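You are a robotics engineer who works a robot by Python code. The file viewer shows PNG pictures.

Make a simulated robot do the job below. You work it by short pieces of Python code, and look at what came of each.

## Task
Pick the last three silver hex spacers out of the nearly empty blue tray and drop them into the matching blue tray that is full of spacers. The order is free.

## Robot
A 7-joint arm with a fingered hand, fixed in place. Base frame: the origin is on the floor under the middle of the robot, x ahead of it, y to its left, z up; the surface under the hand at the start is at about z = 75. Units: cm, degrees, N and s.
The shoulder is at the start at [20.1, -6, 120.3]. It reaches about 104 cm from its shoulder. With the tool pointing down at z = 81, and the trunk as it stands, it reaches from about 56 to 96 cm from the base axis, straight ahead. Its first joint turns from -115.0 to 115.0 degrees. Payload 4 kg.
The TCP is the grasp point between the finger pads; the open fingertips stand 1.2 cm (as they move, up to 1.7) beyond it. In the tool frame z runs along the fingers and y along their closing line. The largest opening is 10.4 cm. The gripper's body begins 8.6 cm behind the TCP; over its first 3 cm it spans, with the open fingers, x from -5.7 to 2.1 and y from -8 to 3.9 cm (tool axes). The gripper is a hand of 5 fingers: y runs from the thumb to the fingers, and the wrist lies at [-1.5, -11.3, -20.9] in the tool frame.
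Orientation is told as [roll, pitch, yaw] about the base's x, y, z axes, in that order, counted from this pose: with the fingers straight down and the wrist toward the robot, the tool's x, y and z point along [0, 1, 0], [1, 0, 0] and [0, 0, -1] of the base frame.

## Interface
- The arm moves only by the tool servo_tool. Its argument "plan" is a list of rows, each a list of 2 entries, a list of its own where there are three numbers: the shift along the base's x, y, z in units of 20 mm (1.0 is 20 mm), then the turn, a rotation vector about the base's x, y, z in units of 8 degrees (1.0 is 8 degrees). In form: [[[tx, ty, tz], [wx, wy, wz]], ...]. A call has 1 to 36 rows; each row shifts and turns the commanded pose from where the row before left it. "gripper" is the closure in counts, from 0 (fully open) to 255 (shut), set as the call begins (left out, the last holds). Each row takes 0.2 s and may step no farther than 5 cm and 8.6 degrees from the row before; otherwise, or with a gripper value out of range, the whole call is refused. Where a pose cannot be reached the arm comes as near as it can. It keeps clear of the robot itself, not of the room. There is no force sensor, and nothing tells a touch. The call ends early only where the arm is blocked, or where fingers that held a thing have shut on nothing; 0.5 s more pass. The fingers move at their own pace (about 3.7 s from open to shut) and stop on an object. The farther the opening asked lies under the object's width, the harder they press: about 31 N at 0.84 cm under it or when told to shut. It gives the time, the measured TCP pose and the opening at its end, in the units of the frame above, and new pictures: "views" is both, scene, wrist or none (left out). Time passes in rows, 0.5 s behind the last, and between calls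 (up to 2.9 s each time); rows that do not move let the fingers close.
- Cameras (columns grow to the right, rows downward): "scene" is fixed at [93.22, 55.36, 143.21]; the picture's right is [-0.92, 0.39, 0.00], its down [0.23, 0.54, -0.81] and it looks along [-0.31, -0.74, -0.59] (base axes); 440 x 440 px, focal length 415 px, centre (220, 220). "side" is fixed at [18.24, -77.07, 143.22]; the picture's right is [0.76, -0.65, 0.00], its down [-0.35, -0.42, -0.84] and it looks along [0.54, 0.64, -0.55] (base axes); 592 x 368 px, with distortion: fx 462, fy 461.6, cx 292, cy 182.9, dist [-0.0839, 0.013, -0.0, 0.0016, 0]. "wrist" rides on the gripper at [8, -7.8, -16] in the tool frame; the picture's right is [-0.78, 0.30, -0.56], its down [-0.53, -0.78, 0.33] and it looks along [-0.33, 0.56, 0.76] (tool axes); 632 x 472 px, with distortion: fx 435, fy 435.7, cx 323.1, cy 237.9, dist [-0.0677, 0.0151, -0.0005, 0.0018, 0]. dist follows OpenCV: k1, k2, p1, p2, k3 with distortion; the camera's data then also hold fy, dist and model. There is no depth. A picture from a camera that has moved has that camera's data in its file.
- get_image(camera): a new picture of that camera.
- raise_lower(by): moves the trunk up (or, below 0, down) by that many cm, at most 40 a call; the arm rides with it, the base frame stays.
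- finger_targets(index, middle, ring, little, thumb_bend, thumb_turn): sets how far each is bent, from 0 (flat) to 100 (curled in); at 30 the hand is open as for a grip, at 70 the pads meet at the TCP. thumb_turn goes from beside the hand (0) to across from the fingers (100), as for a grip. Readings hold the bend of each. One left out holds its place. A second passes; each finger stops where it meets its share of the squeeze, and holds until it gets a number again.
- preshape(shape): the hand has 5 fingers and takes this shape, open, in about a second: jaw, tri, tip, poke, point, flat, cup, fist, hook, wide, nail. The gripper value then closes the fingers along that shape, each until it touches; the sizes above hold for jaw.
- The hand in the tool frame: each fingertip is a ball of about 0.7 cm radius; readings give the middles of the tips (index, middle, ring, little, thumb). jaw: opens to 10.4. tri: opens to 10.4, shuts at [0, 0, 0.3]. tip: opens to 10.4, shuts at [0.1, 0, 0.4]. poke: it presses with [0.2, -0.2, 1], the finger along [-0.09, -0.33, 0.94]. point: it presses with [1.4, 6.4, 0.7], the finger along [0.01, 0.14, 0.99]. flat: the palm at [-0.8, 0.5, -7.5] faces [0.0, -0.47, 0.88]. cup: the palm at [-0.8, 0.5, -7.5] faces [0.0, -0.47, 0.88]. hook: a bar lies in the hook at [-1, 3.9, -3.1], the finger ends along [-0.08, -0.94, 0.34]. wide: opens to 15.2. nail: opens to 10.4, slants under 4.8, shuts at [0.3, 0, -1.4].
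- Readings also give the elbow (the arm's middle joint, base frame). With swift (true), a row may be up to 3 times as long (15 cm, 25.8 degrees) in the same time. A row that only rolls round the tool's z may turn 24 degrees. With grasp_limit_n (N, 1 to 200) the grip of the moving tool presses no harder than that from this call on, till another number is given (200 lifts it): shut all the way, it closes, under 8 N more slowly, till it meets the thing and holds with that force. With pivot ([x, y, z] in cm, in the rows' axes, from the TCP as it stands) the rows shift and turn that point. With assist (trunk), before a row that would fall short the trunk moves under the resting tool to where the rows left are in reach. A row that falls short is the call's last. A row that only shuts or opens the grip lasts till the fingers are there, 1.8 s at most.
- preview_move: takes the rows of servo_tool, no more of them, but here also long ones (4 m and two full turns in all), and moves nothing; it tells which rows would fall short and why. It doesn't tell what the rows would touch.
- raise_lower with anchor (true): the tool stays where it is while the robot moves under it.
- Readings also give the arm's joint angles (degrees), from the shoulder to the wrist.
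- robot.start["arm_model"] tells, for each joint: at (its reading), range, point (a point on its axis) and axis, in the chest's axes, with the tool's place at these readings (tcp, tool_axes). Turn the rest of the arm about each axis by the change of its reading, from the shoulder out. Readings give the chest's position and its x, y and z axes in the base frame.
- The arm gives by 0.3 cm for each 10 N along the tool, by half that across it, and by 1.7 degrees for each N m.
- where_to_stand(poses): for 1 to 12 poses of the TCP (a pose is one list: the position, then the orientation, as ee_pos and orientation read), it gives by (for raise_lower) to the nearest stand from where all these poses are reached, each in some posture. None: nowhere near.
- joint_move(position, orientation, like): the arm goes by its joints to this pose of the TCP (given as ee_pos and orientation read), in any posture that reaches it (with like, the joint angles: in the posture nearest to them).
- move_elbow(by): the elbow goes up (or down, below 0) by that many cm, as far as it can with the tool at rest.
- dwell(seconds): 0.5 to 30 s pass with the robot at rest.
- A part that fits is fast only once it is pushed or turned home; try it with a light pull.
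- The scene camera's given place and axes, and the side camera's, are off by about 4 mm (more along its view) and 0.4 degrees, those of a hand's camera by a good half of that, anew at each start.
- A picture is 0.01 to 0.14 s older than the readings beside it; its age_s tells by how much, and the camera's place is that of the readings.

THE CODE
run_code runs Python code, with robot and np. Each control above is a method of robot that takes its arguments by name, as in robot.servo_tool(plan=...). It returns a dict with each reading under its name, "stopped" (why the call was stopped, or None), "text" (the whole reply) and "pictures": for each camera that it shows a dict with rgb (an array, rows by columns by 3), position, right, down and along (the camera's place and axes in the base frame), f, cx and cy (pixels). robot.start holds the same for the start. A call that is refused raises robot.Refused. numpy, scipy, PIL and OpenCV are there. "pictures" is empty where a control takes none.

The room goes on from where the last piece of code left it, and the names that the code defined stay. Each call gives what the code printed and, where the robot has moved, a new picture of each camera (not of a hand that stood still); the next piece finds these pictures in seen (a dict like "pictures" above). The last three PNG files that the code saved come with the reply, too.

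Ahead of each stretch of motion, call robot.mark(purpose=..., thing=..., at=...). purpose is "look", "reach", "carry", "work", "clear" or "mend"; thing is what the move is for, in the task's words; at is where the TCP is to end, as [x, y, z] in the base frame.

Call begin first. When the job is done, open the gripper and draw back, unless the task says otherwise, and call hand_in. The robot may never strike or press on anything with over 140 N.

Request:
begin()

```text
The code runs in /workdir/runs/start0.
time: 0.0
ee_pos: [71.12, -19.5, 108.17]
orientation: [0.0, 0.1, 0.0]
gripper_width: 10.35
shape: jaw
bend: [30.0, 30.0, 30.0, 30.0, 30.0, 97.0]
fingertips: [[0.63, 5.78, 0.34], [-1.1, 5.89, 0.37], [-2.83, 5.94, -0.02], [-4.31, 5.65, -1.86], [-0.02, -5.9, 0.23]]
joint angles: [36.6, 21.4, 18.7, 126.7, -71.9, -6.2, 52.4]
elbow: [36.08, -16.19, 158.46]
trunk travel left (down, up): [-73.8, 17.2]
chest position: [20.18, -0.04, 120.37]
chest axes: [[1.0, 0.0, -0.0008], [0.0, 1.0, 0.0005], [0.0008, -0.0005, 1.0]]
at 0 s; pictures: scene, wrist, side
```

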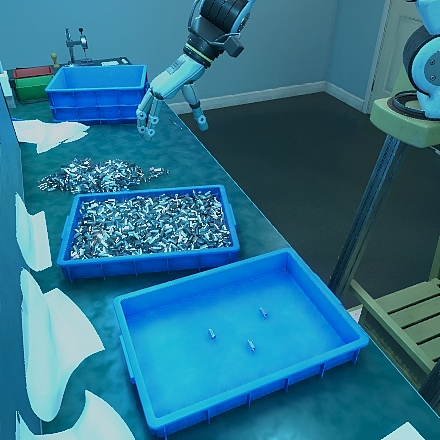

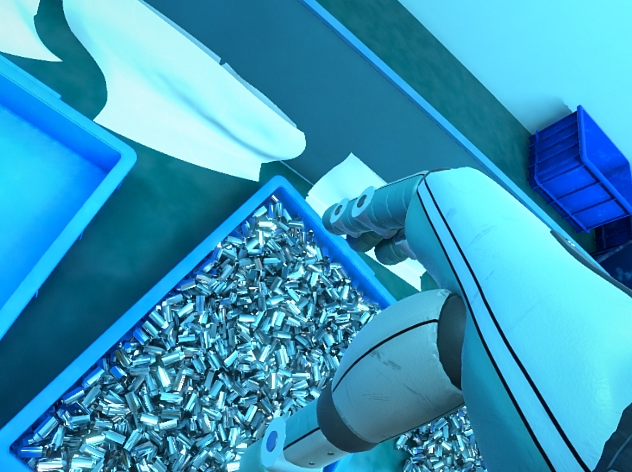

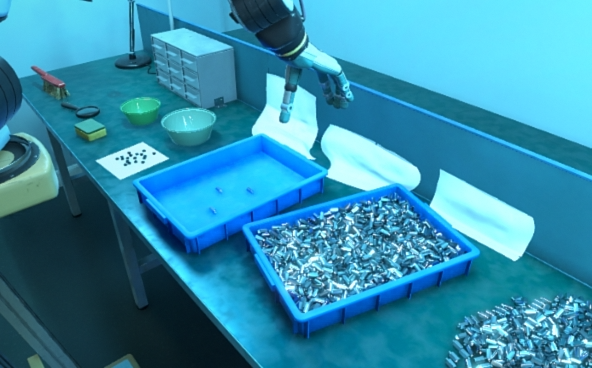

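```python
import numpy as np, cv2
from PIL import Image
S=robot.start
print(S.keys())
for k,p in S['pictures'].items():
    print(k,{a:(b if a!='rgb' else b.shape) for a,b in p.items()})
print(S['arm_model'])
def crop(p,box,s,name):
    im=Image.fromarray(p['rgb']).crop(box)
    im=im.resize((im.width*s,im.height*s),Image.BICUBIC); im.save(name)
crop(S['pictures']['scene'],(190,290,290,370),10,'a.png')
crop(S['pictures']['side'],(190,170,270,230),12,'b.png')
```

```text
dict_keys(['stopped', 'text', 'time', 'ee_pos', 'orientation', 'gripper_width', 'shape', 'bend', 'fingertips', 'joint angles', 'elbow', 'trunk travel left (down, up)', 'chest position', 'chest axes', 'pictures', 'arm_model'])
scene {'position': array([ 93.22,  55.36, 143.21]), 'right': array([-0.9215,  0.3883,  0.    ]), 'down': array([ 0.2294,  0.5444, -0.8069]), 'along': array([-0.3133, -0.7436, -0.5907]), 'f': 415.3, 'cx': 220.0, 'cy': 220.0, 'age_s': 0.097, 'rgb': (440, 440, 3)}
wrist {'position': array([ 63.46, -11.41, 124.27]), 'right': array([ 0.2961, -0.7769,  0.5556]), 'down': array([-0.7777, -0.5339, -0.332 ]), 'along': array([ 0.5546, -0.3338, -0.7622]), 'f': 435.0, 'cx': 323.1, 'cy': 237.9, 'fy': 435.7, 'dist': array([-0.0677,  0.0151, -0.0005,  0.0018,  0.    ]), 'model': 'radial', 'age_s': 0.015, 'rgb': (472, 632, 3)}
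side {'position': array([ 18.24, -77.07, 143.22]), 'right': array([ 0.7641, -0.6451,  0.    ]), 'down': array([-0.3534, -0.4186, -0.8366]), 'along': array([ 0.5397,  0.6392, -0.5478]), 'f': 462.0, 'cx': 292.0, 'cy': 182.9, 'fy': 461.6, 'dist': array([-0.0839,  0.013 , -0.    ,  0.0016,  0.    ]), 'model': 'radial', 'age_s': 0.096, 'rgb': (368, 592, 3)}
{'at': [36.63, 21.38, 18.67, 126.71, -71.91, -6.21, 52.41], 'range': [[-112.0, 112.0], [-18.0, 155.0], [-147.0, 147.0], [2.0, 147.0], [-164.0, 164.0], [-115.0, 115.0], [-172.0, 172.0]], 'point': [[-0.09, -5.94, -9.94], [-0.1, -5.94, 0.06], [3.62, -8.7, 11.9], [15.88, -16.22, 38.17], [25.54, -18.6, 30.32], [39.52, -20.81, 9.02], [43.74, -20.81, 3.43]], 'axis': [[0.0008, -0.0005, -1.0], [0.5966, 0.8026, 0.0001], [0.2918, -0.217, 0.9315], [0.3258, 0.9382, 0.1165], [0.5465, -0.0864, -0.833], [-0.6322, 0.6098, -0.478], [0.6027, -0.0006, -0.7979]], 'slides': [False, False, False, False, False, False, False], 'tcp': [50.89, -19.32, -11.89], 'tool_axes': [[0.0001, 1.0, -0.0006], [1.0, -0.0001, 0.0011], [0.0011, -0.0006, -1.0]]}
at 0 s; pictures: a.png, b.png
```

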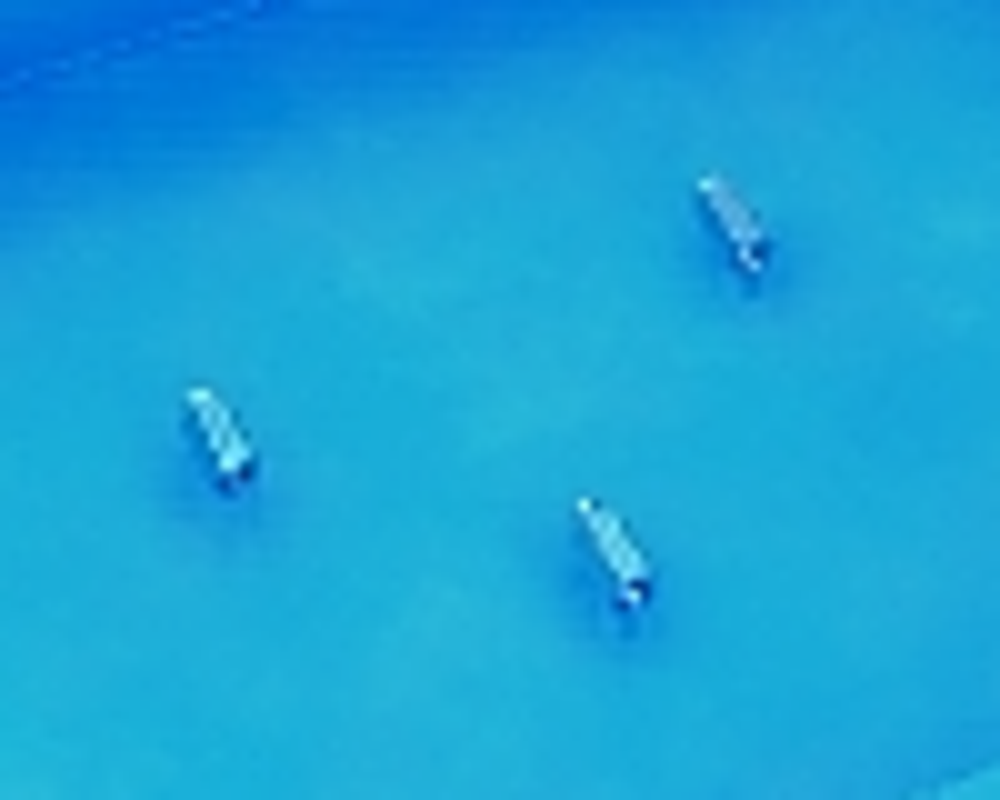

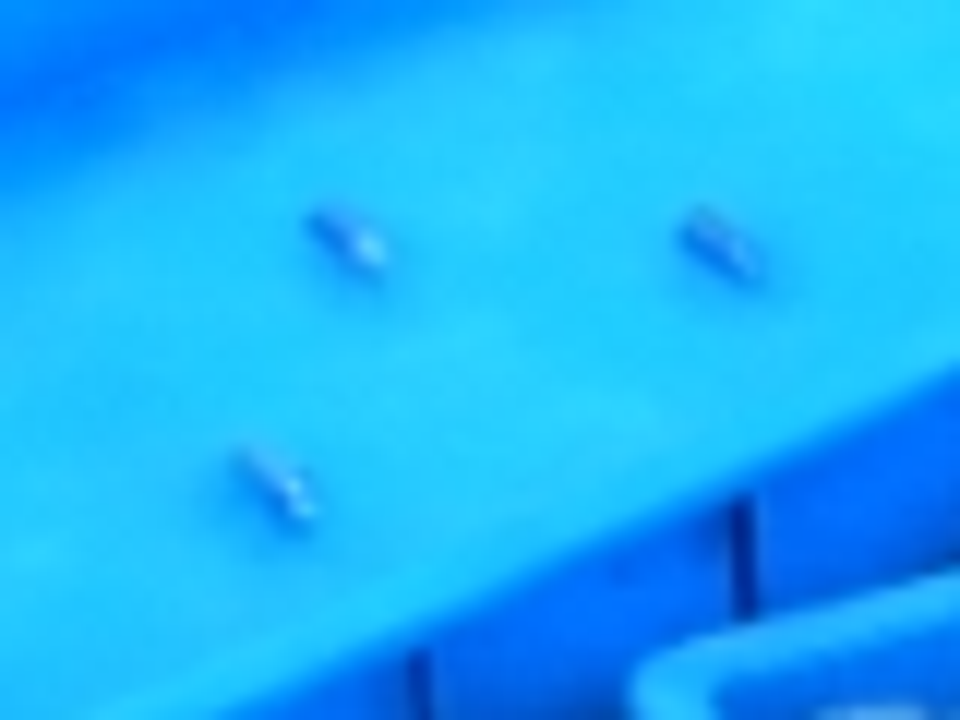

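```python
def ray(p,u,v):
    K=np.array([[p['f'],0,p['cx']],[0,p.get('fy',p['f']),p['cy']],[0,0,1]])
    d=np.array(p.get('dist',np.zeros(5)),float)
    x,y=cv2.undistortPoints(np.array([[[u,v]]],float),K,d)[0,0]
    r=p['along']+x*p['right']+y*p['down']
    return np.array(p['position']),r/np.linalg.norm(r)
def proj(p,X):
    X=np.atleast_2d(np.array(X,float))-p['position']
    c=np.stack([X@p['right'],X@p['down'],X@p['along']],1)
    K=np.array([[p['f'],0,p['cx']],[0,p.get('fy',p['f']),p['cy']],[0,0,1]])
    d=np.array(p.get('dist',np.zeros(5)),float)
    return cv2.projectPoints(c,np.zeros(3),np.zeros(3),K,d)[0][:,0]
def onz(p,u,v,z):
    o,r=ray(p,u,v); return o+r*(z-o[2])/r[2]
def tri(rs):
    A=np.zeros((3,3));b=np.zeros(3)
    for o,r in rs:
        M=np.eye(3)-np.outer(r,r);A+=M;b+=M@o
    X=np.linalg.solve(A,b)
    return X,[np.linalg.norm(np.cross(X-o,r)) for o,r in rs]
np.set_printoptions(precision=2,suppress=True)
sc=S['pictures']['scene'];sd=S['pictures']['side'];wr=S['pictures']['wrist']
def c2p(box,s,x,y): return box[0]+x/s-0.5,box[1]+y/s-0.5
b1=(190,290);b2=(190,170)
pts={'A':((735,225),(278,485)),'B':((615,553),(350,238)),'C':((222,440),(722,247))}
for k,(a,b) in pts.items():
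    print(k,tri([ray(sc,*c2p(b1,10,*a)),ray(sd,*c2p(b2,12,*b))]))
for k,(a,b) in {'A':((708,182),(757,262)),'B':((587,505),(636,597)),'C':((197,395),(240,478))}.items():
    p=onz(sc,*c2p(b1,10,*a),76);q=onz(sc,*c2p(b1,10,*b),76);print(k,p,q,np.linalg.norm(q-p),np.degrees(np.arctan2(*(q-p)[1::-1])))
for k,(a,b) in {'A':((245,455),(310,517)),'B':((318,213),(380,262)),'C':((692,222),(752,275))}.items():
    p=onz(sd,*c2p(b2,12,*b),76);q=onz(sd,*c2p(b2,12,*a),76);print(k,p,q,np.linalg.norm(q-p),np.degrees(np.arctan2(*(q-p)[1::-1])))
crop(sc,(40,160,400,440),3,'a.png')
crop(sd,(120,120,490,350),3,'b.png')
```

```text
A (array([61.9 ,  4.54, 76.06]), [np.float64(0.09866778830637081), np.float64(0.09866778830637642)])
B (array([67.89, 11.09, 76.15]), [np.float64(0.14760501302836648), np.float64(0.1476050130283744)])
C (array([73.9 ,  5.63, 76.14]), [np.float64(0.1528155726312051), np.float64(0.15281557263120765)])
A [61.93  3.17 76.  ] [62.    5.52 76.  ] 2.3494114850949073 88.35000295081461
B [67.96  9.68 76.  ] [68.04 11.98 76.  ] 2.3000111791861797 88.15699790501706
C [74.03  4.2  76.  ] [74.    6.43 76.  ] 2.23135879595404 90.74215779591431
A [61.77  3.31 76.  ] [61.88  5.99 76.  ] 2.6730742427403267 87.53974295683953
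B [67.87 10.16 76.  ] [67.87 12.65 76.  ] 2.4923531541141752 90.00475696252383
C [73.73  4.57 76.  ] [73.94  7.07 76.  ] 2.510851900789732 85.30206772732306
at 0 s; pictures: a.png, b.png
```

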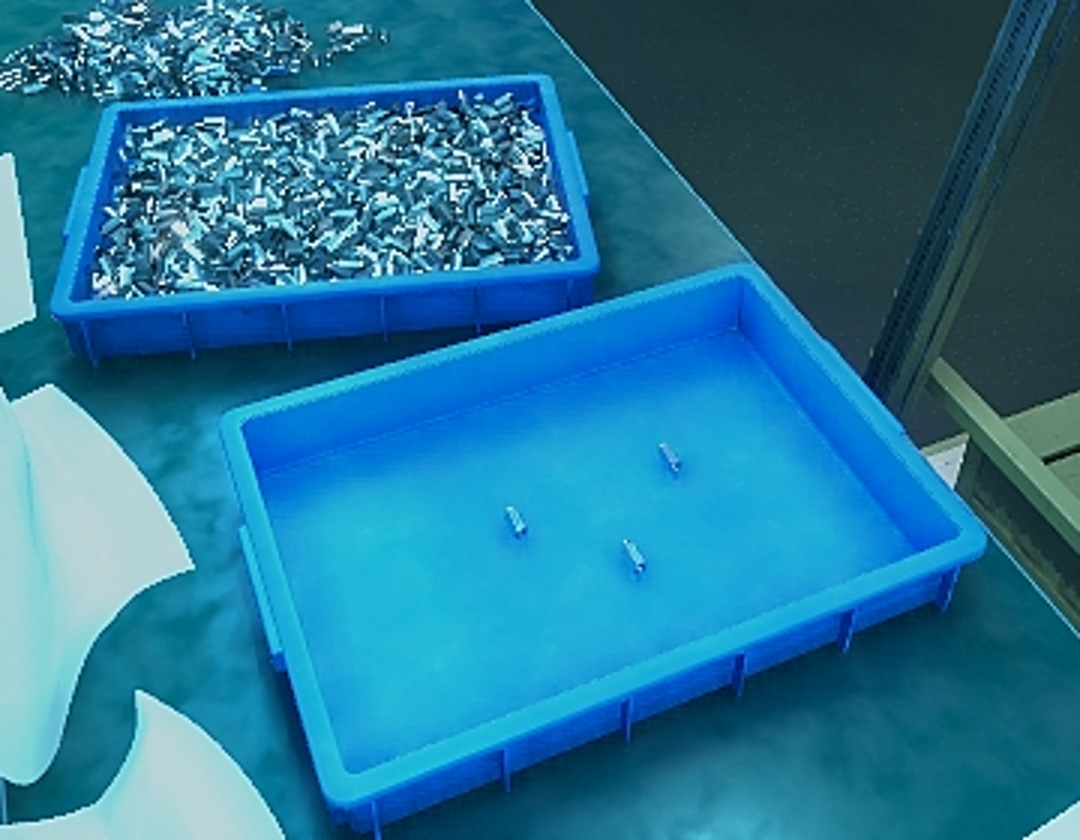

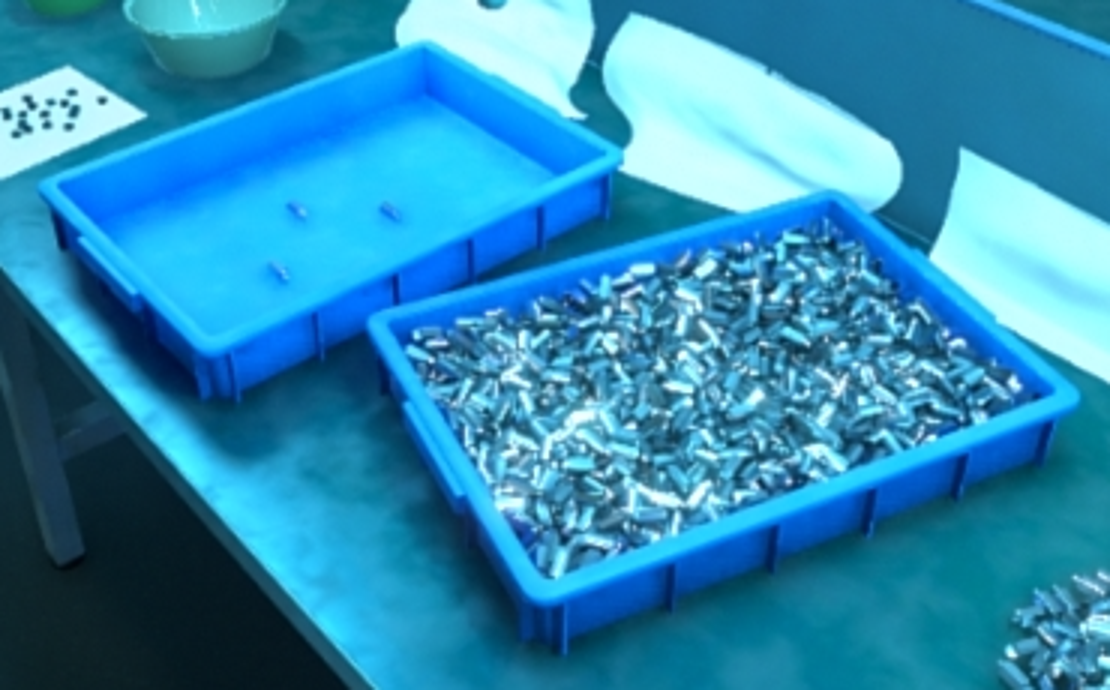

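```python
b1=(40,160);b2=(120,120)
for k,(a,b) in {'e_near_right':((748,270),(210,346)),'e_near_left':((975,540),(47,186)),'e_far_left':((343,790),(424,45)),'e_far_right':((232,418),(614,155)),
 'f_near_left':((590,263),(378,322)),'f_far_left':((62,310),(830,195)),'f_far_right':((113,106),(1070,397)),'f_near_right':((546,79),(541,592))}.items():
    print(k,tri([ray(sc,*c2p(b1,3,*a)),ray(sd,*c2p(b2,3,*b))]))
print(robot.where_to_stand(poses=[[61.9,4.5,77,0,0,0],[67.9,11.1,77,0,0,0],[73.9,5.6,77,0,0,0],[70,-22,88,0,0,0]]))
print(robot.preview_move(plan=[[[(73.9-71.1)/2,(5.6+19.5)/2,(88-108.2)/2],[0,0,0]],[[0,0,-5.5],[0,0,0]]])['text'])
print(robot.preview_move(plan=[[[(61.9-71.1)/2,(4.5+19.5)/2,(88-108.2)/2],[0,0,0]],[[0,0,-5.5],[0,0,0]]])['text'])
print(robot.preview_move(plan=[[[(67.9-71.1)/2,(11.1+19.5)/2,(88-108.2)/2],[0,0,0]],[[0,0,-5.5],[0,0,0]]])['text'])
```

```text
e_near_right (array([50.09, -5.99, 81.13]), [np.float64(0.052027947223559225), np.float64(0.052027947223560064)])
e_near_left (array([50.12, 21.22, 80.97]), [np.float64(0.1354773843533042), np.float64(0.13547738435330353)])
e_far_left (array([89.6 , 21.35, 80.91]), [np.float64(0.20446652602202153), np.float64(0.2044665260220369)])
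e_far_right (array([89.56, -5.8 , 81.18]), [np.float64(0.32468475872033936), np.float64(0.3246847587203278)])
f_near_left (array([ 60.84, -11.4 ,  81.12]), [np.float64(0.16793903794663265), np.float64(0.16793903794661075)])
f_far_left (array([ 98.98, -21.51,  81.04]), [np.float64(0.3003629865674271), np.float64(0.3003629865674143)])
f_far_right (array([ 91.79, -48.15,  81.27]), [np.float64(0.3822884198106495), np.float64(0.3822884198106258)])
f_near_right (array([ 53.49, -37.54,  81.26]), [np.float64(0.11369450880907737), np.float64(0.11369450880906141)])
{'stopped': None, 'text': 'by: 0.0', 'by': 0.0, 'pictures': {}}
every row is in reach
fingertips at the last pose, as now bent (base frame): [[79.7, 6.3, 76.8], [79.8, 4.6, 76.7], [79.8, 2.9, 77.1], [79.6, 1.4, 79.0], [68.0, 5.7, 76.9]]
every row is in reach
fingertips at the last pose, as now bent (base frame): [[67.7, 5.2, 76.8], [67.8, 3.5, 76.7], [67.8, 1.8, 77.1], [67.6, 0.3, 79.0], [56.0, 4.6, 76.9]]
every row is in reach
fingertips at the last pose, as now bent (base frame): [[73.7, 11.8, 76.8], [73.8, 10.1, 76.7], [73.8, 8.4, 77.1], [73.6, 6.9, 79.0], [62.0, 11.2, 76.9]]
at 0 s; pictures: scene, wrist, side
```

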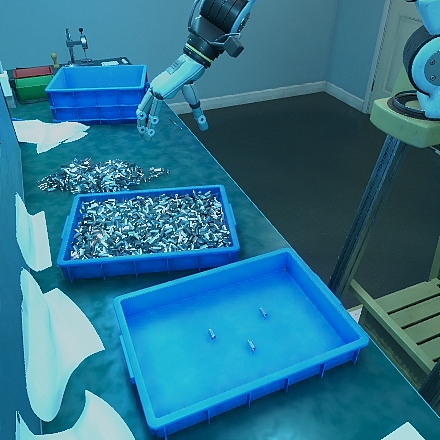

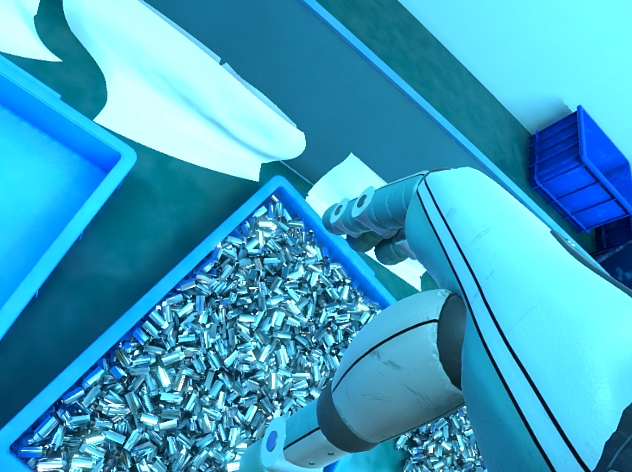

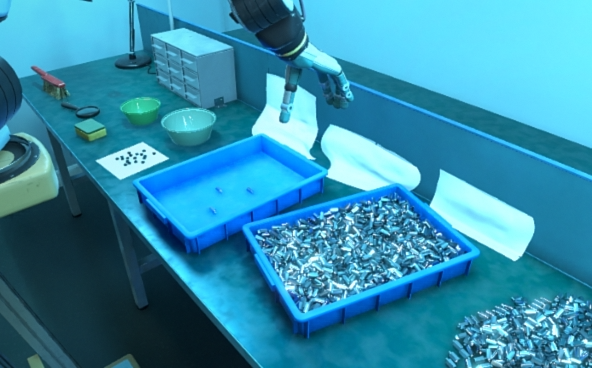

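```python
from scipy.interpolate import CubicSpline, PchipInterpolator
def show(r):
    for k in ['stopped','time','ee_pos','orientation','gripper_width','bend','fingertips']: print(k,r.get(k))
def rows_from(P,rot=None):
    P=np.array(P);d=np.diff(P,axis=0)/2.0
    n=len(d); w=np.zeros(3) if rot is None else np.array(rot)/8.0/n
    return [[list(map(float,x)),list(map(float,w))] for x in d]
def bez(ctrl,vmax=3.5,nmin=3):
    from math import comb
    c=np.array(ctrl,float);m=len(c)-1
    t=np.linspace(0,1,400)[:,None]
    Q=sum(comb(m,i)*t**i*(1-t)**(m-i)*c[i] for i in range(m+1))
    s=np.r_[0,np.cumsum(np.linalg.norm(np.diff(Q,axis=0),axis=1))]
    n=max(nmin,int(np.ceil(s[-1]*1.5/vmax)))
    u=np.linspace(0,1,n+1);u=(3*u**2-2*u**3)*s[-1]
    return np.stack([np.interp(u,s,Q[:,i]) for i in range(3)],1)
goal=np.array([73.9,5.3,82.0])
robot.mark(purpose='reach',thing='silver hex spacer',at=[73.9,5.3,77.5])
r=robot.preshape(shape='nail');show(r)
p0=np.array(r['ee_pos'])
P=bez([p0,[73,0,103],[73.9,5.3,95],goal],4.0)
print(len(P))
r=robot.servo_tool(plan=rows_from(P),gripper=206);show(r)
```

```text
stopped None
time 0.9
ee_pos [71.11, -19.51, 108.18]
orientation [0.0, 0.2, 0.0]
gripper_width 10.31
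bend [31.0, 90.0, 92.0, 92.0, 30.0, 97.0]
fingertips [[-0.04, 5.73, 0.21], [-0.93, -0.38, -4.18], [-2.54, -0.84, -5.07], [-3.58, -0.9, -5.58], [-0.02, -5.9, 0.23]]
16
stopped None
time 5.1
ee_pos [74.1, 5.54, 81.99]
orientation [0.0, 0.2, 0.0]
gripper_width 1.95
bend [72.0, 93.0, 95.0, 96.0, 50.0, 100.0]
fingertips [[0.37, 1.66, -1.33], [-0.94, -0.42, -4.72], [-2.51, -0.73, -5.5], [-3.53, -0.8, -6.2], [0.27, -1.88, -1.45]]
at 5 s; pictures: scene, wrist, side
```

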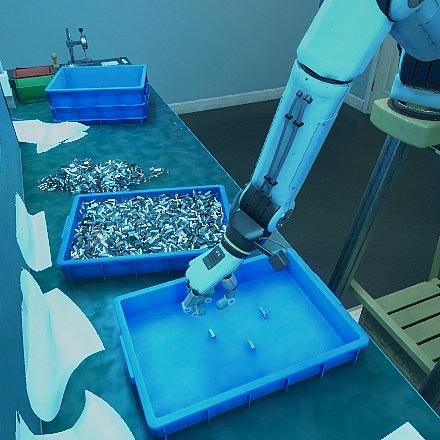

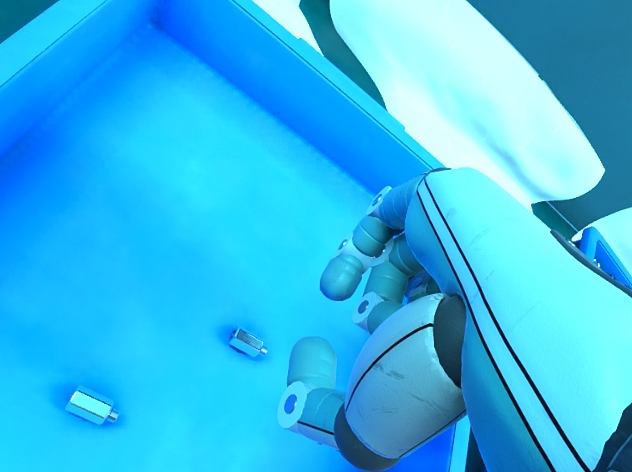

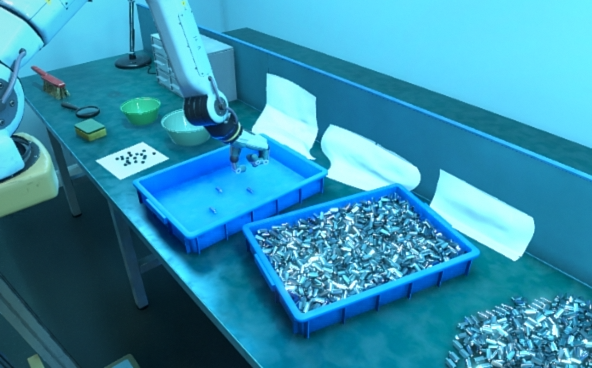

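```python
w1=seen['wrist'];print({a:b for a,b in w1.items() if a!='rgb'})
r=robot.get_image(camera='wrist');print(r['text']); w1b=r['pictures']['wrist'];print(w1b['position'])
crop(w1,(210,305,290,380),12,'a.png')
crop(w1,(50,370,130,445),12,'b.png')
crop(w1,(220,220,420,440),5,'c.png')
```

```text
{'position': array([66.25, 13.72, 98.07]), 'right': array([ 0.3 , -0.78,  0.56]), 'down': array([-0.78, -0.53, -0.33]), 'along': array([ 0.55, -0.33, -0.76]), 'f': 435.0, 'cx': 323.1, 'cy': 237.9, 'fy': 435.7, 'dist': array([-0.07,  0.02, -0.  ,  0.  ,  0.  ]), 'model': 'radial', 'age_s': 0.024}
taken
[66.25 13.72 98.07]
at 5 s; pictures: a.png, b.png, c.png
```

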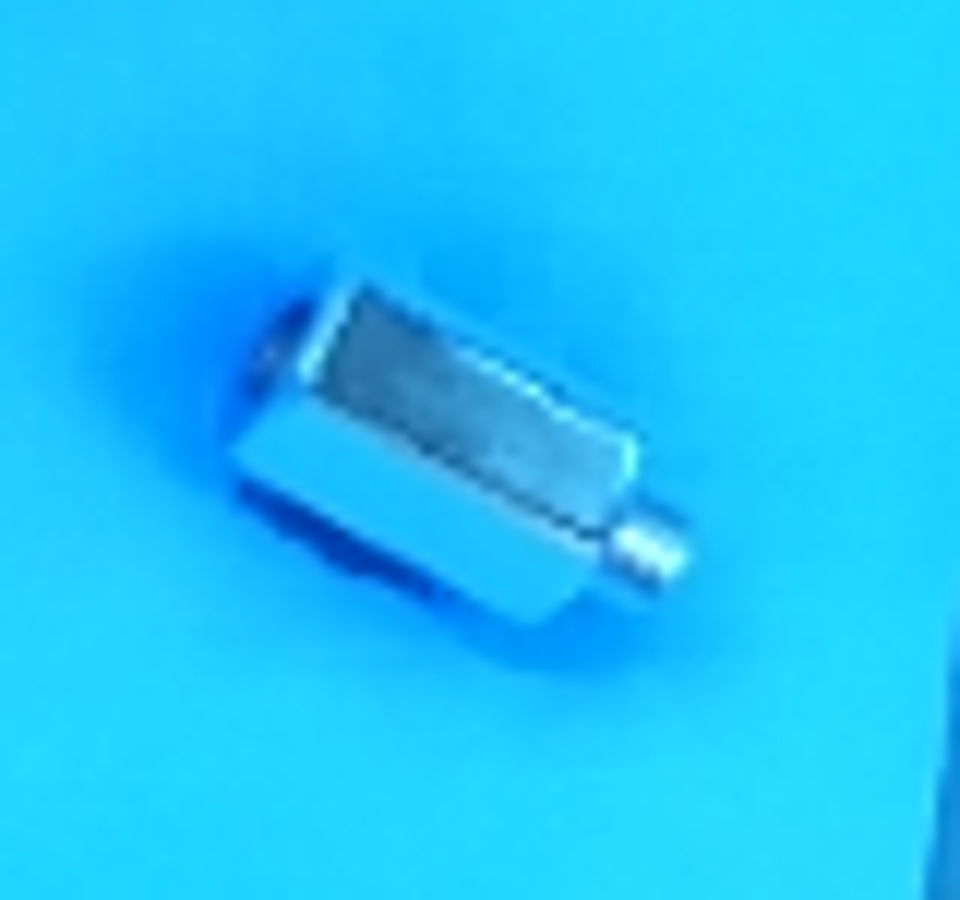

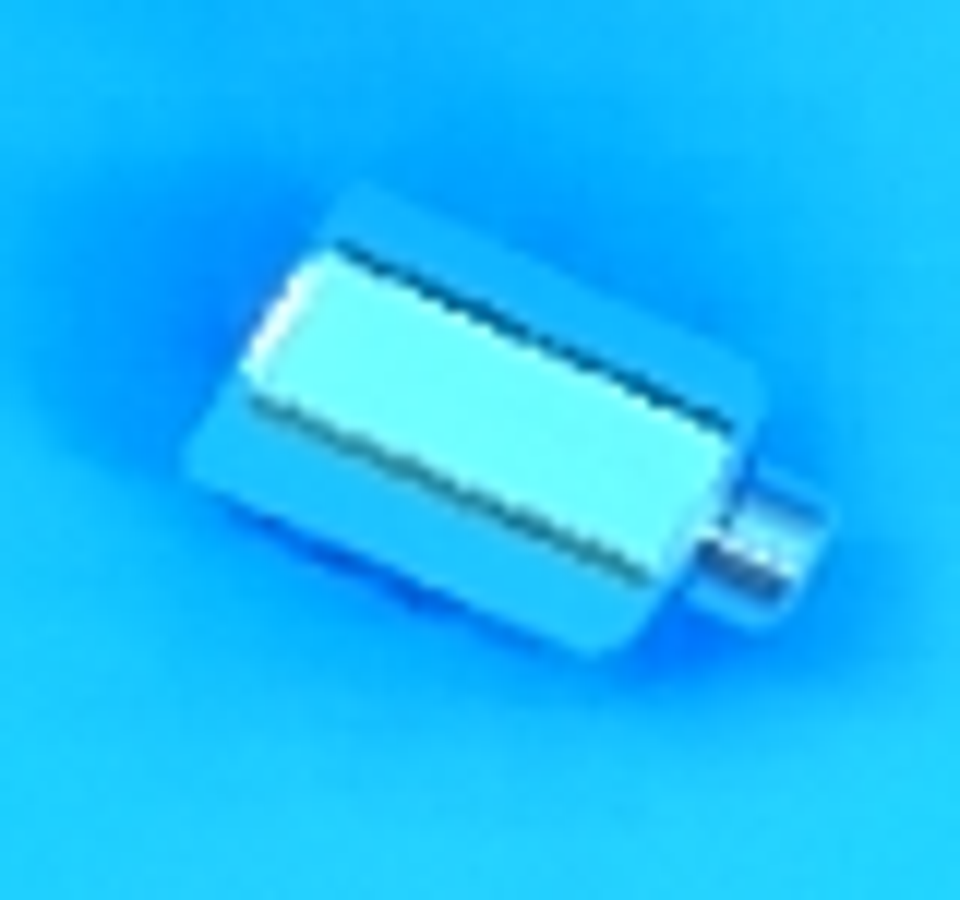

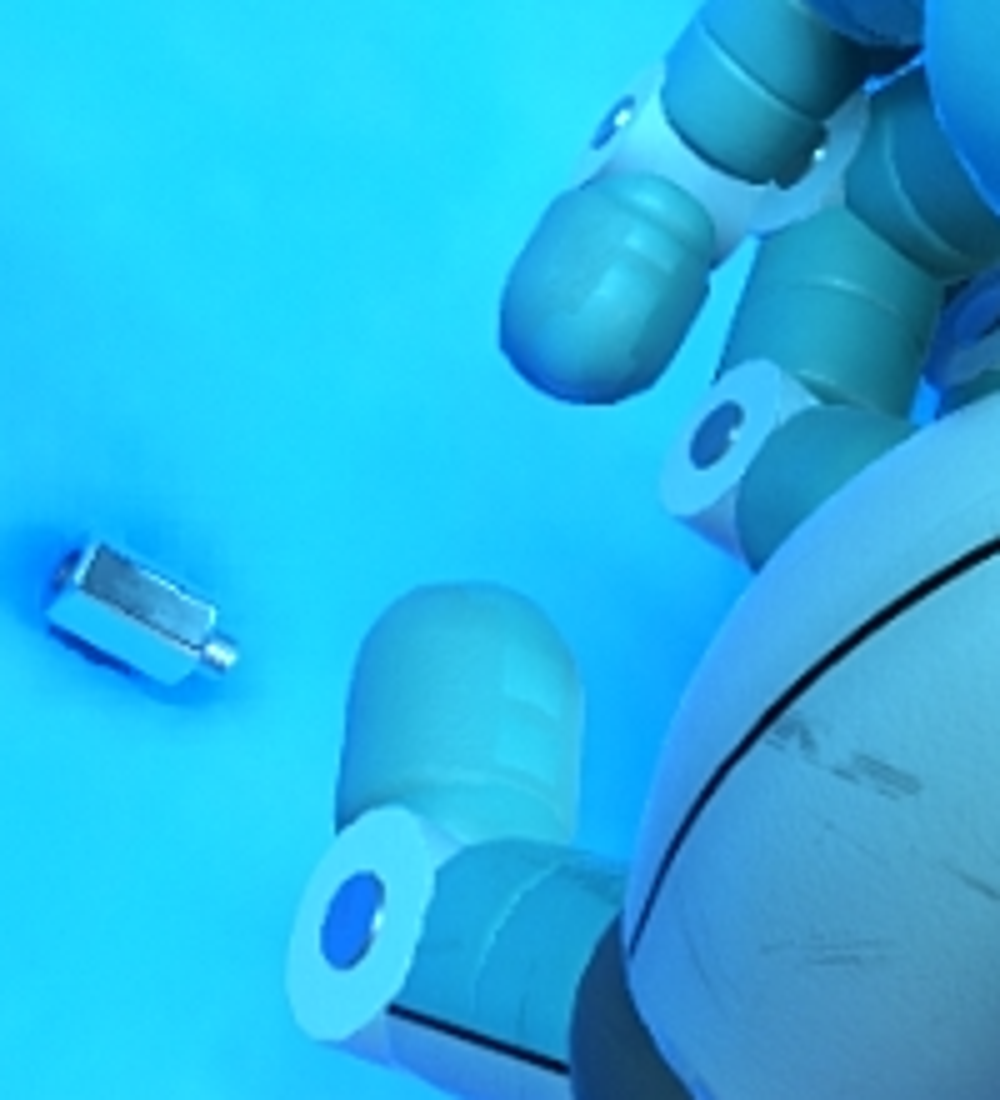

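```python
from scipy.spatial.transform import Rotation as Rot
R0=np.array([[0,1,0],[1,0,0],[0,0,-1]],float).T
def toolR(o): return Rot.from_euler('xyz',o,degrees=True).as_matrix()@R0
bC=(210,305);bB=(50,370)
cC=[(357,280),(297,383),(598,540),(640,440)];cB=[(325,240),(243,392),(655,585),(738,428)]
for z in (76.2,76.5):
  for b,c in ((bC,cC),(bB,cB)):
    Q=np.array([onz(w1,*c2p(b,12,*x),z) for x in c]);print(z,Q.tolist().__repr__()[:0],Q.mean(0));print(Q)
print([onz(w1,*c2p(bB,12,*x),75.9) for x in [(358,178),(180,465),(600,660),(770,370),(805,575)]])
# three-view
b1=(190,290);b2=(190,170)
print(tri([ray(sc,*c2p(b1,10,225,445)),ray(sd,*c2p(b2,12,718,243)),ray(w1,*c2p(bC,12,440,450))]))
print(tri([ray(sc,*c2p(b1,10,620,560)),ray(sd,*c2p(b2,12,346,234)),ray(w1,*c2p(bB,12,477,418))]))
ee=np.array([74.1,5.54,81.99]);R=toolR([0,0.2,0])
T=ee+(R@np.array([[0.37,1.66,-1.33],[0.27,-1.88,-1.45]]).T).T
print(T,(proj(w1,T)+0.5-np.array([220,220]))*5)
# floor corner
print(tri([ray(sd,*c2p((120,120),3,425,95)),ray(w1,153,24)]))
```

```text
76.2  [73.79  6.12 76.2 ]
[[74.05  6.88 76.2 ]
 [73.51  6.94 76.2 ]
 [73.54  5.34 76.2 ]
 [74.04  5.33 76.2 ]]
76.2  [67.8  11.63 76.2 ]
[[68.08 12.44 76.2 ]
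 [67.53 12.42 76.2 ]
 [67.5  10.83 76.2 ]
 [68.08 10.84 76.2 ]]
76.5  [73.68  6.23 76.5 ]
[[73.95  6.97 76.5 ]
 [73.41  7.03 76.5 ]
 [73.44  5.45 76.5 ]
 [73.94  5.45 76.5 ]]
76.5  [67.78 11.66 76.5 ]
[[68.06 12.46 76.5 ]
 [67.51 12.43 76.5 ]
 [67.48 10.87 76.5 ]
 [68.06 10.88 76.5 ]]
[array([68.34, 12.44, 75.9 ]), array([67.25, 12.45, 75.9 ]), array([67.22, 10.83, 75.9 ]), array([68.33, 10.8 , 75.9 ]), array([67.75, 10.32, 75.9 ])]
(array([73.83,  5.91, 76.06]), [np.float64(0.30905917418093254), np.float64(0.03283305185927309), np.float64(0.29856072448087756)])
(array([67.87, 11.44, 76.14]), [np.float64(0.26689265327279504), np.float64(0.06944804303938655), np.float64(0.24294989620966342)])
[[75.76  5.91 83.31]
 [72.23  5.81 83.45]] [[596.56 281.54]
 [492.03 653.27]]
(array([88.55, 20.41, 76.01]), [np.float64(0.012944934139039362), np.float64(0.012944934139037386)])
at 5 s; pictures: none, as the robot has not moved
```

```python
robot.mark(purpose='reach',thing='silver hex spacer',at=[73.8,5.8,75.0])
goal=np.array([73.82,5.8,75.6])
P=bez([ee,[73.82,5.8,79],goal],2.0)
r=robot.servo_tool(plan=rows_from(P),views='wrist');show(r)
w2=r['pictures']['wrist'];crop(w2,(250,230,400,400),6,'a.png')
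```

```text
stopped None
time 6.6
ee_pos [73.68, 5.72, 75.72]
orientation [0.0, 0.2, 0.0]
gripper_width 1.98
bend [72.0, 93.0, 95.0, 96.0, 50.0, 100.0]
fingertips [[0.37, 1.66, -1.33], [-0.94, -0.42, -4.72], [-2.51, -0.73, -5.5], [-3.53, -0.8, -6.2], [0.27, -1.88, -1.45]]
at 7 s; pictures: scene, wrist, side, a.png
```

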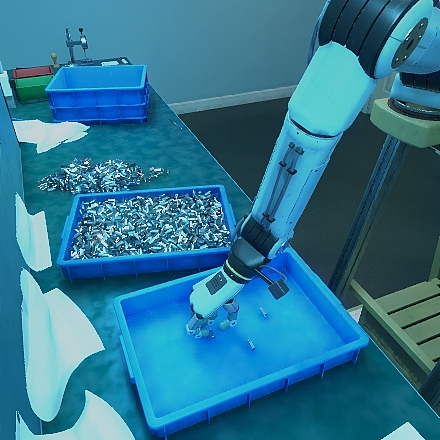

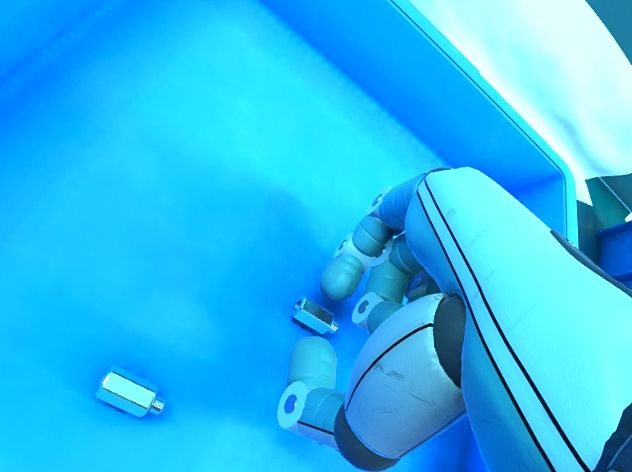

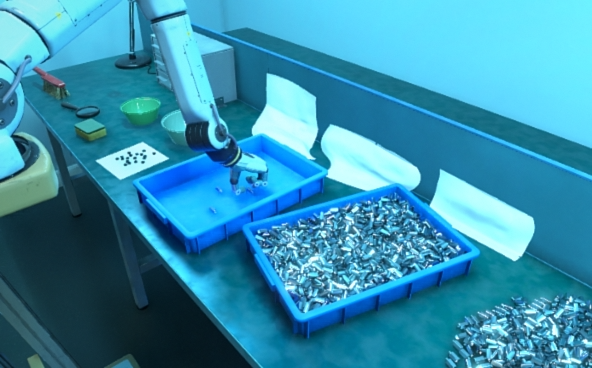

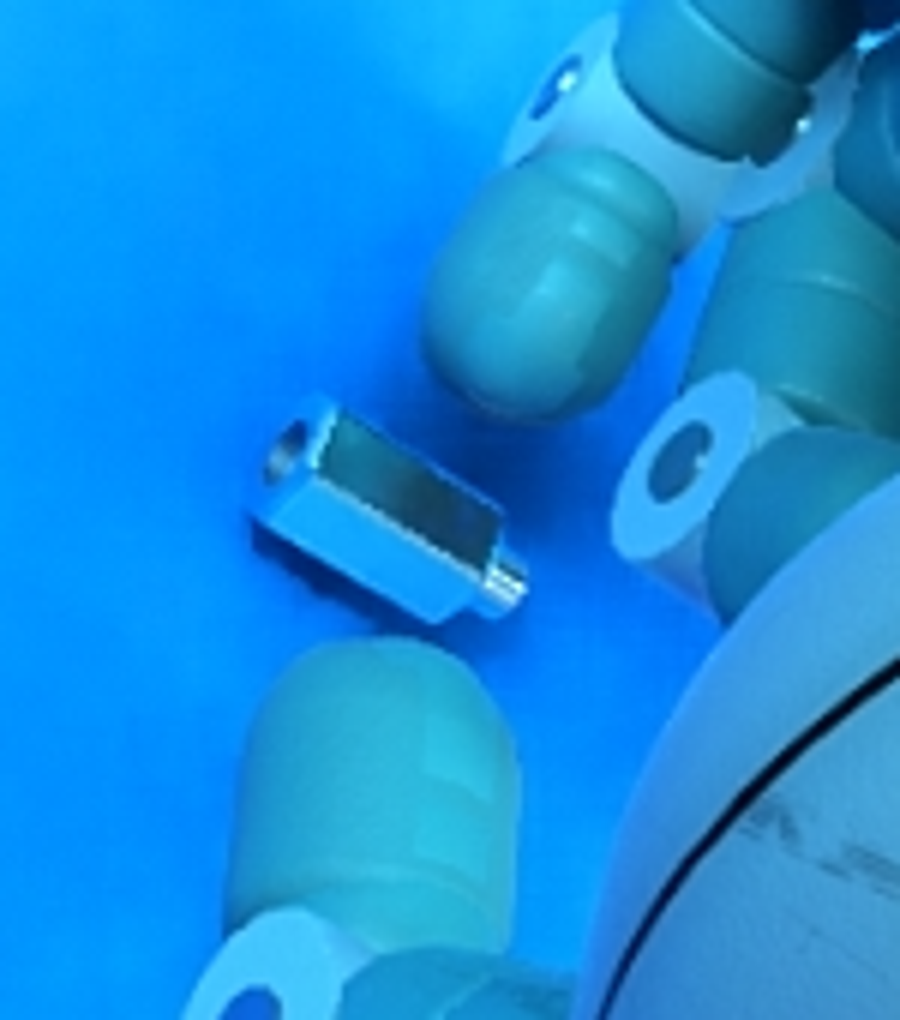

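```python
c2=[(335,405),(313,473),(487,578),(505,513)]
Q=[]
for a,b in zip(cC,c2):
    X,e=tri([ray(w1,*c2p(bC,12,*a)),ray(w2,*c2p((250,230),6,*b))]);Q.append(X);print(X,e[0])
print(np.mean(Q,0))
for z in (76.2,76.4,76.6,76.8): print(np.mean([onz(w2,*c2p((250,230),6,*b),z) for b in c2],0))
crop(w2,(90,355,170,430),12,'b.png')
crop(seen['side'],(215,150,285,210),12,'a.png')
crop(seen['scene'],(180,290,260,360),12,'c.png')
```

```text
[73.79  7.03 76.83] 0.05974611014795655
[73.15  7.15 77.1 ] 0.09097753238422265
[73.19  5.59 77.04] 0.09337669472855789
[73.71  5.57 76.98] 0.07644748608149854
[73.46  6.34 76.99]
[73.8   5.88 76.2 ]
[73.7   5.98 76.4 ]
[73.6   6.08 76.6 ]
[73.5   6.18 76.8 ]
at 7 s; pictures: b.png, a.png, c.png
```

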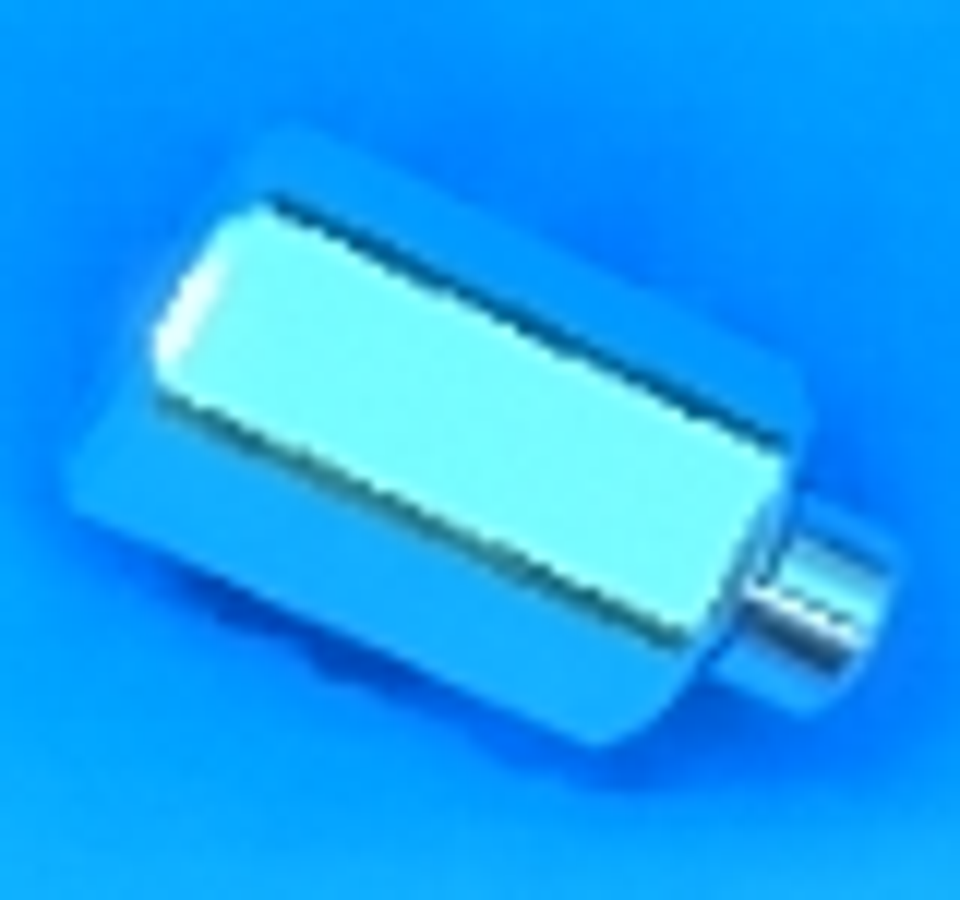

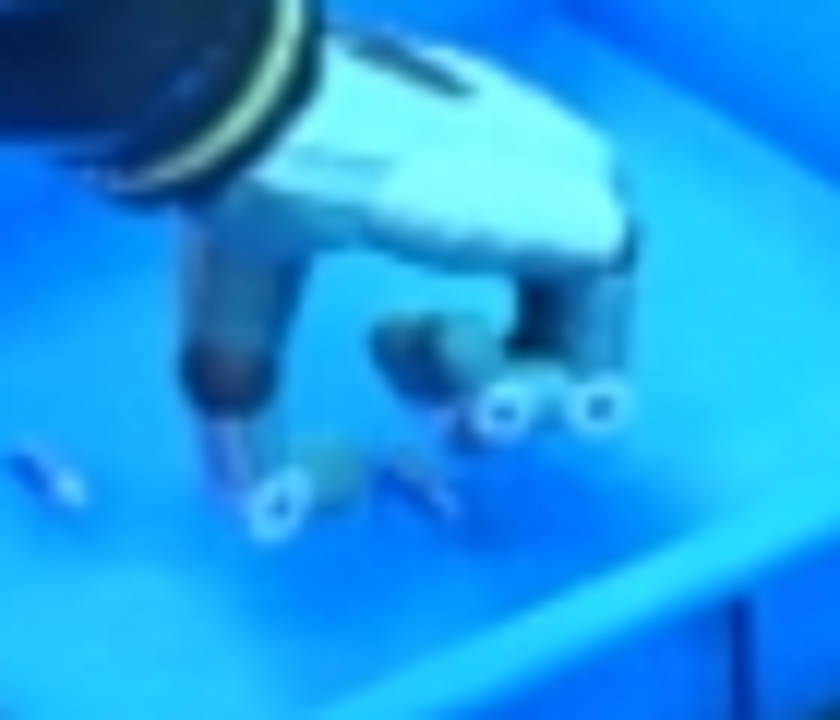

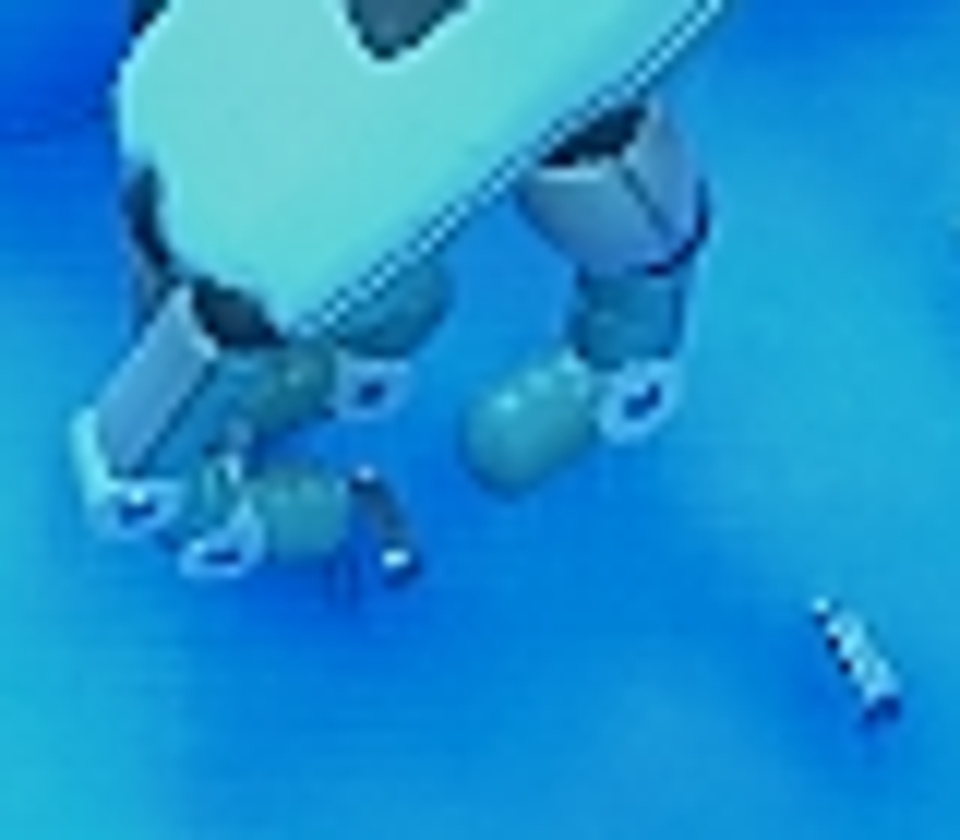

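```python
cB2=[(258,190),(148,392),(695,648),(795,440)]
for z in (76.0,76.3,76.6,76.9,77.2):
    f=lambda w,b,s,c:np.mean([onz(w,*c2p(b,s,*x),z) for x in c],0)
    C1,B1,C2,B2=f(w1,bC,12,cC),f(w1,bB,12,cB),f(w2,(250,230),6,c2),f(w2,(90,355),12,cB2)
    print(z,C1,B1,C2,B2,np.linalg.norm(C1-B1).round(3),np.linalg.norm(C2-B2).round(3))
```

```text
76.0 [73.85  6.05 76.  ] [67.81 11.61 76.  ] [73.91  5.78 76.  ] [67.83 11.39 76.  ] 8.21 8.273
76.3 [73.75  6.16 76.3 ] [67.79 11.64 76.3 ] [73.75  5.93 76.3 ] [67.79 11.44 76.3 ] 8.099 8.117
76.6 [73.65  6.26 76.6 ] [67.77 11.67 76.6 ] [73.6   6.08 76.6 ] [67.75 11.48 76.6 ] 7.987 7.96
76.9 [73.54  6.36 76.9 ] [67.75 11.7  76.9 ] [73.45  6.23 76.9 ] [67.71 11.53 76.9 ] 7.876 7.804
77.2 [73.44  6.47 77.2 ] [67.73 11.73 77.2 ] [73.3   6.39 77.2 ] [67.68 11.57 77.2 ] 7.764 7.647
at 7 s; pictures: none, as the robot has not moved
```

```python
r=robot.servo_tool(plan=[[[0.025,-0.02,-0.25],[0,0,0]],[[0.025,-0.02,-0.19],[0,0,0]]],views='wrist');show(r)
w3=r['pictures']['wrist'];crop(w3,(250,230,400,400),6,'a.png')
```

```text
stopped None
time 7.5
ee_pos [73.79, 5.72, 74.75]
orientation [0.0, 0.2, 0.0]
gripper_width 1.98
bend [72.0, 93.0, 95.0, 96.0, 50.0, 100.0]
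fingertips [[0.37, 1.66, -1.33], [-0.94, -0.42, -4.72], [-2.51, -0.73, -5.5], [-3.53, -0.8, -6.2], [0.27, -1.88, -1.45]]
at 7 s; pictures: scene, wrist, side, a.png
```

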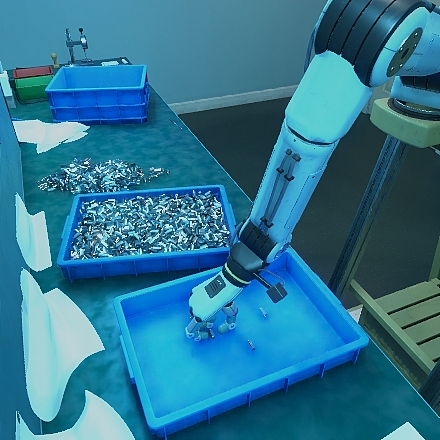

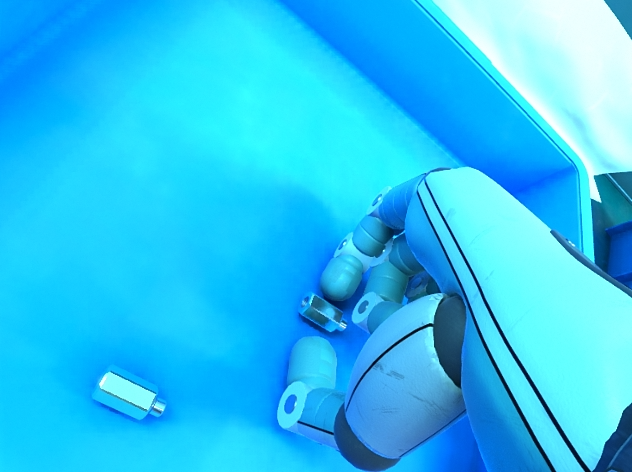

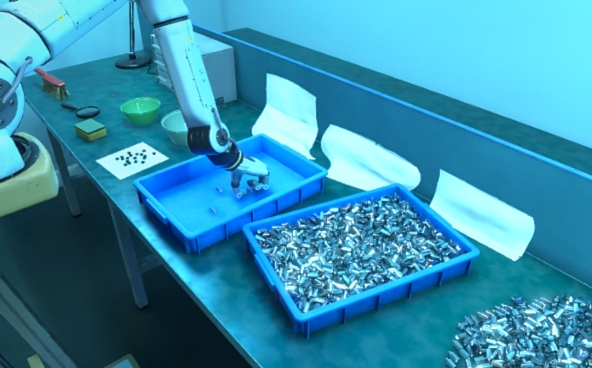

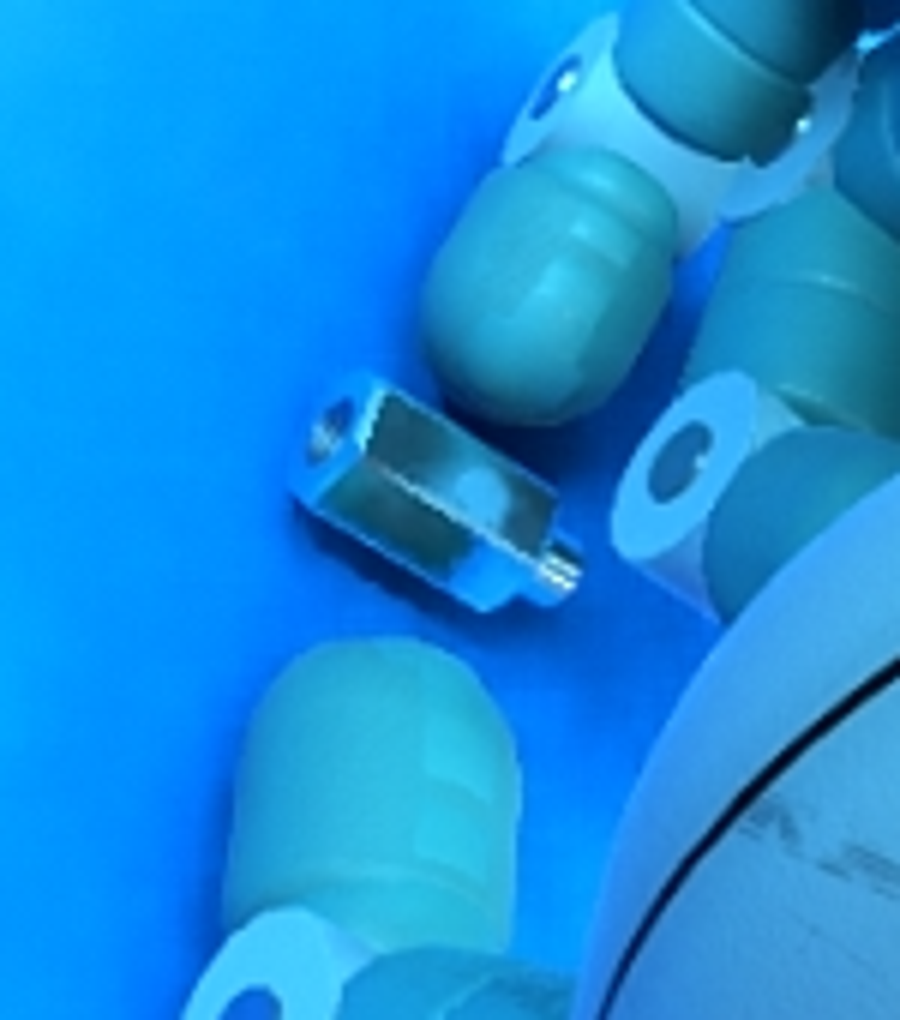

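```python
r=robot.servo_tool(plan=[[[0,0,-0.125],[0,0,0]]],views='wrist');show(r)
w4=r['pictures']['wrist'];crop(w4,(250,230,400,400),6,'a.png')
```

```text
stopped None
time 8.1
ee_pos [73.77, 5.71, 74.67]
orientation [0.0, 0.1, 0.0]
gripper_width 2.01
bend [72.0, 93.0, 95.0, 96.0, 50.0, 100.0]
fingertips [[0.37, 1.66, -1.33], [-0.94, -0.42, -4.72], [-2.51, -0.73, -5.5], [-3.53, -0.8, -6.2], [0.27, -1.88, -1.45]]
at 8 s; pictures: scene, wrist, side, a.png
```

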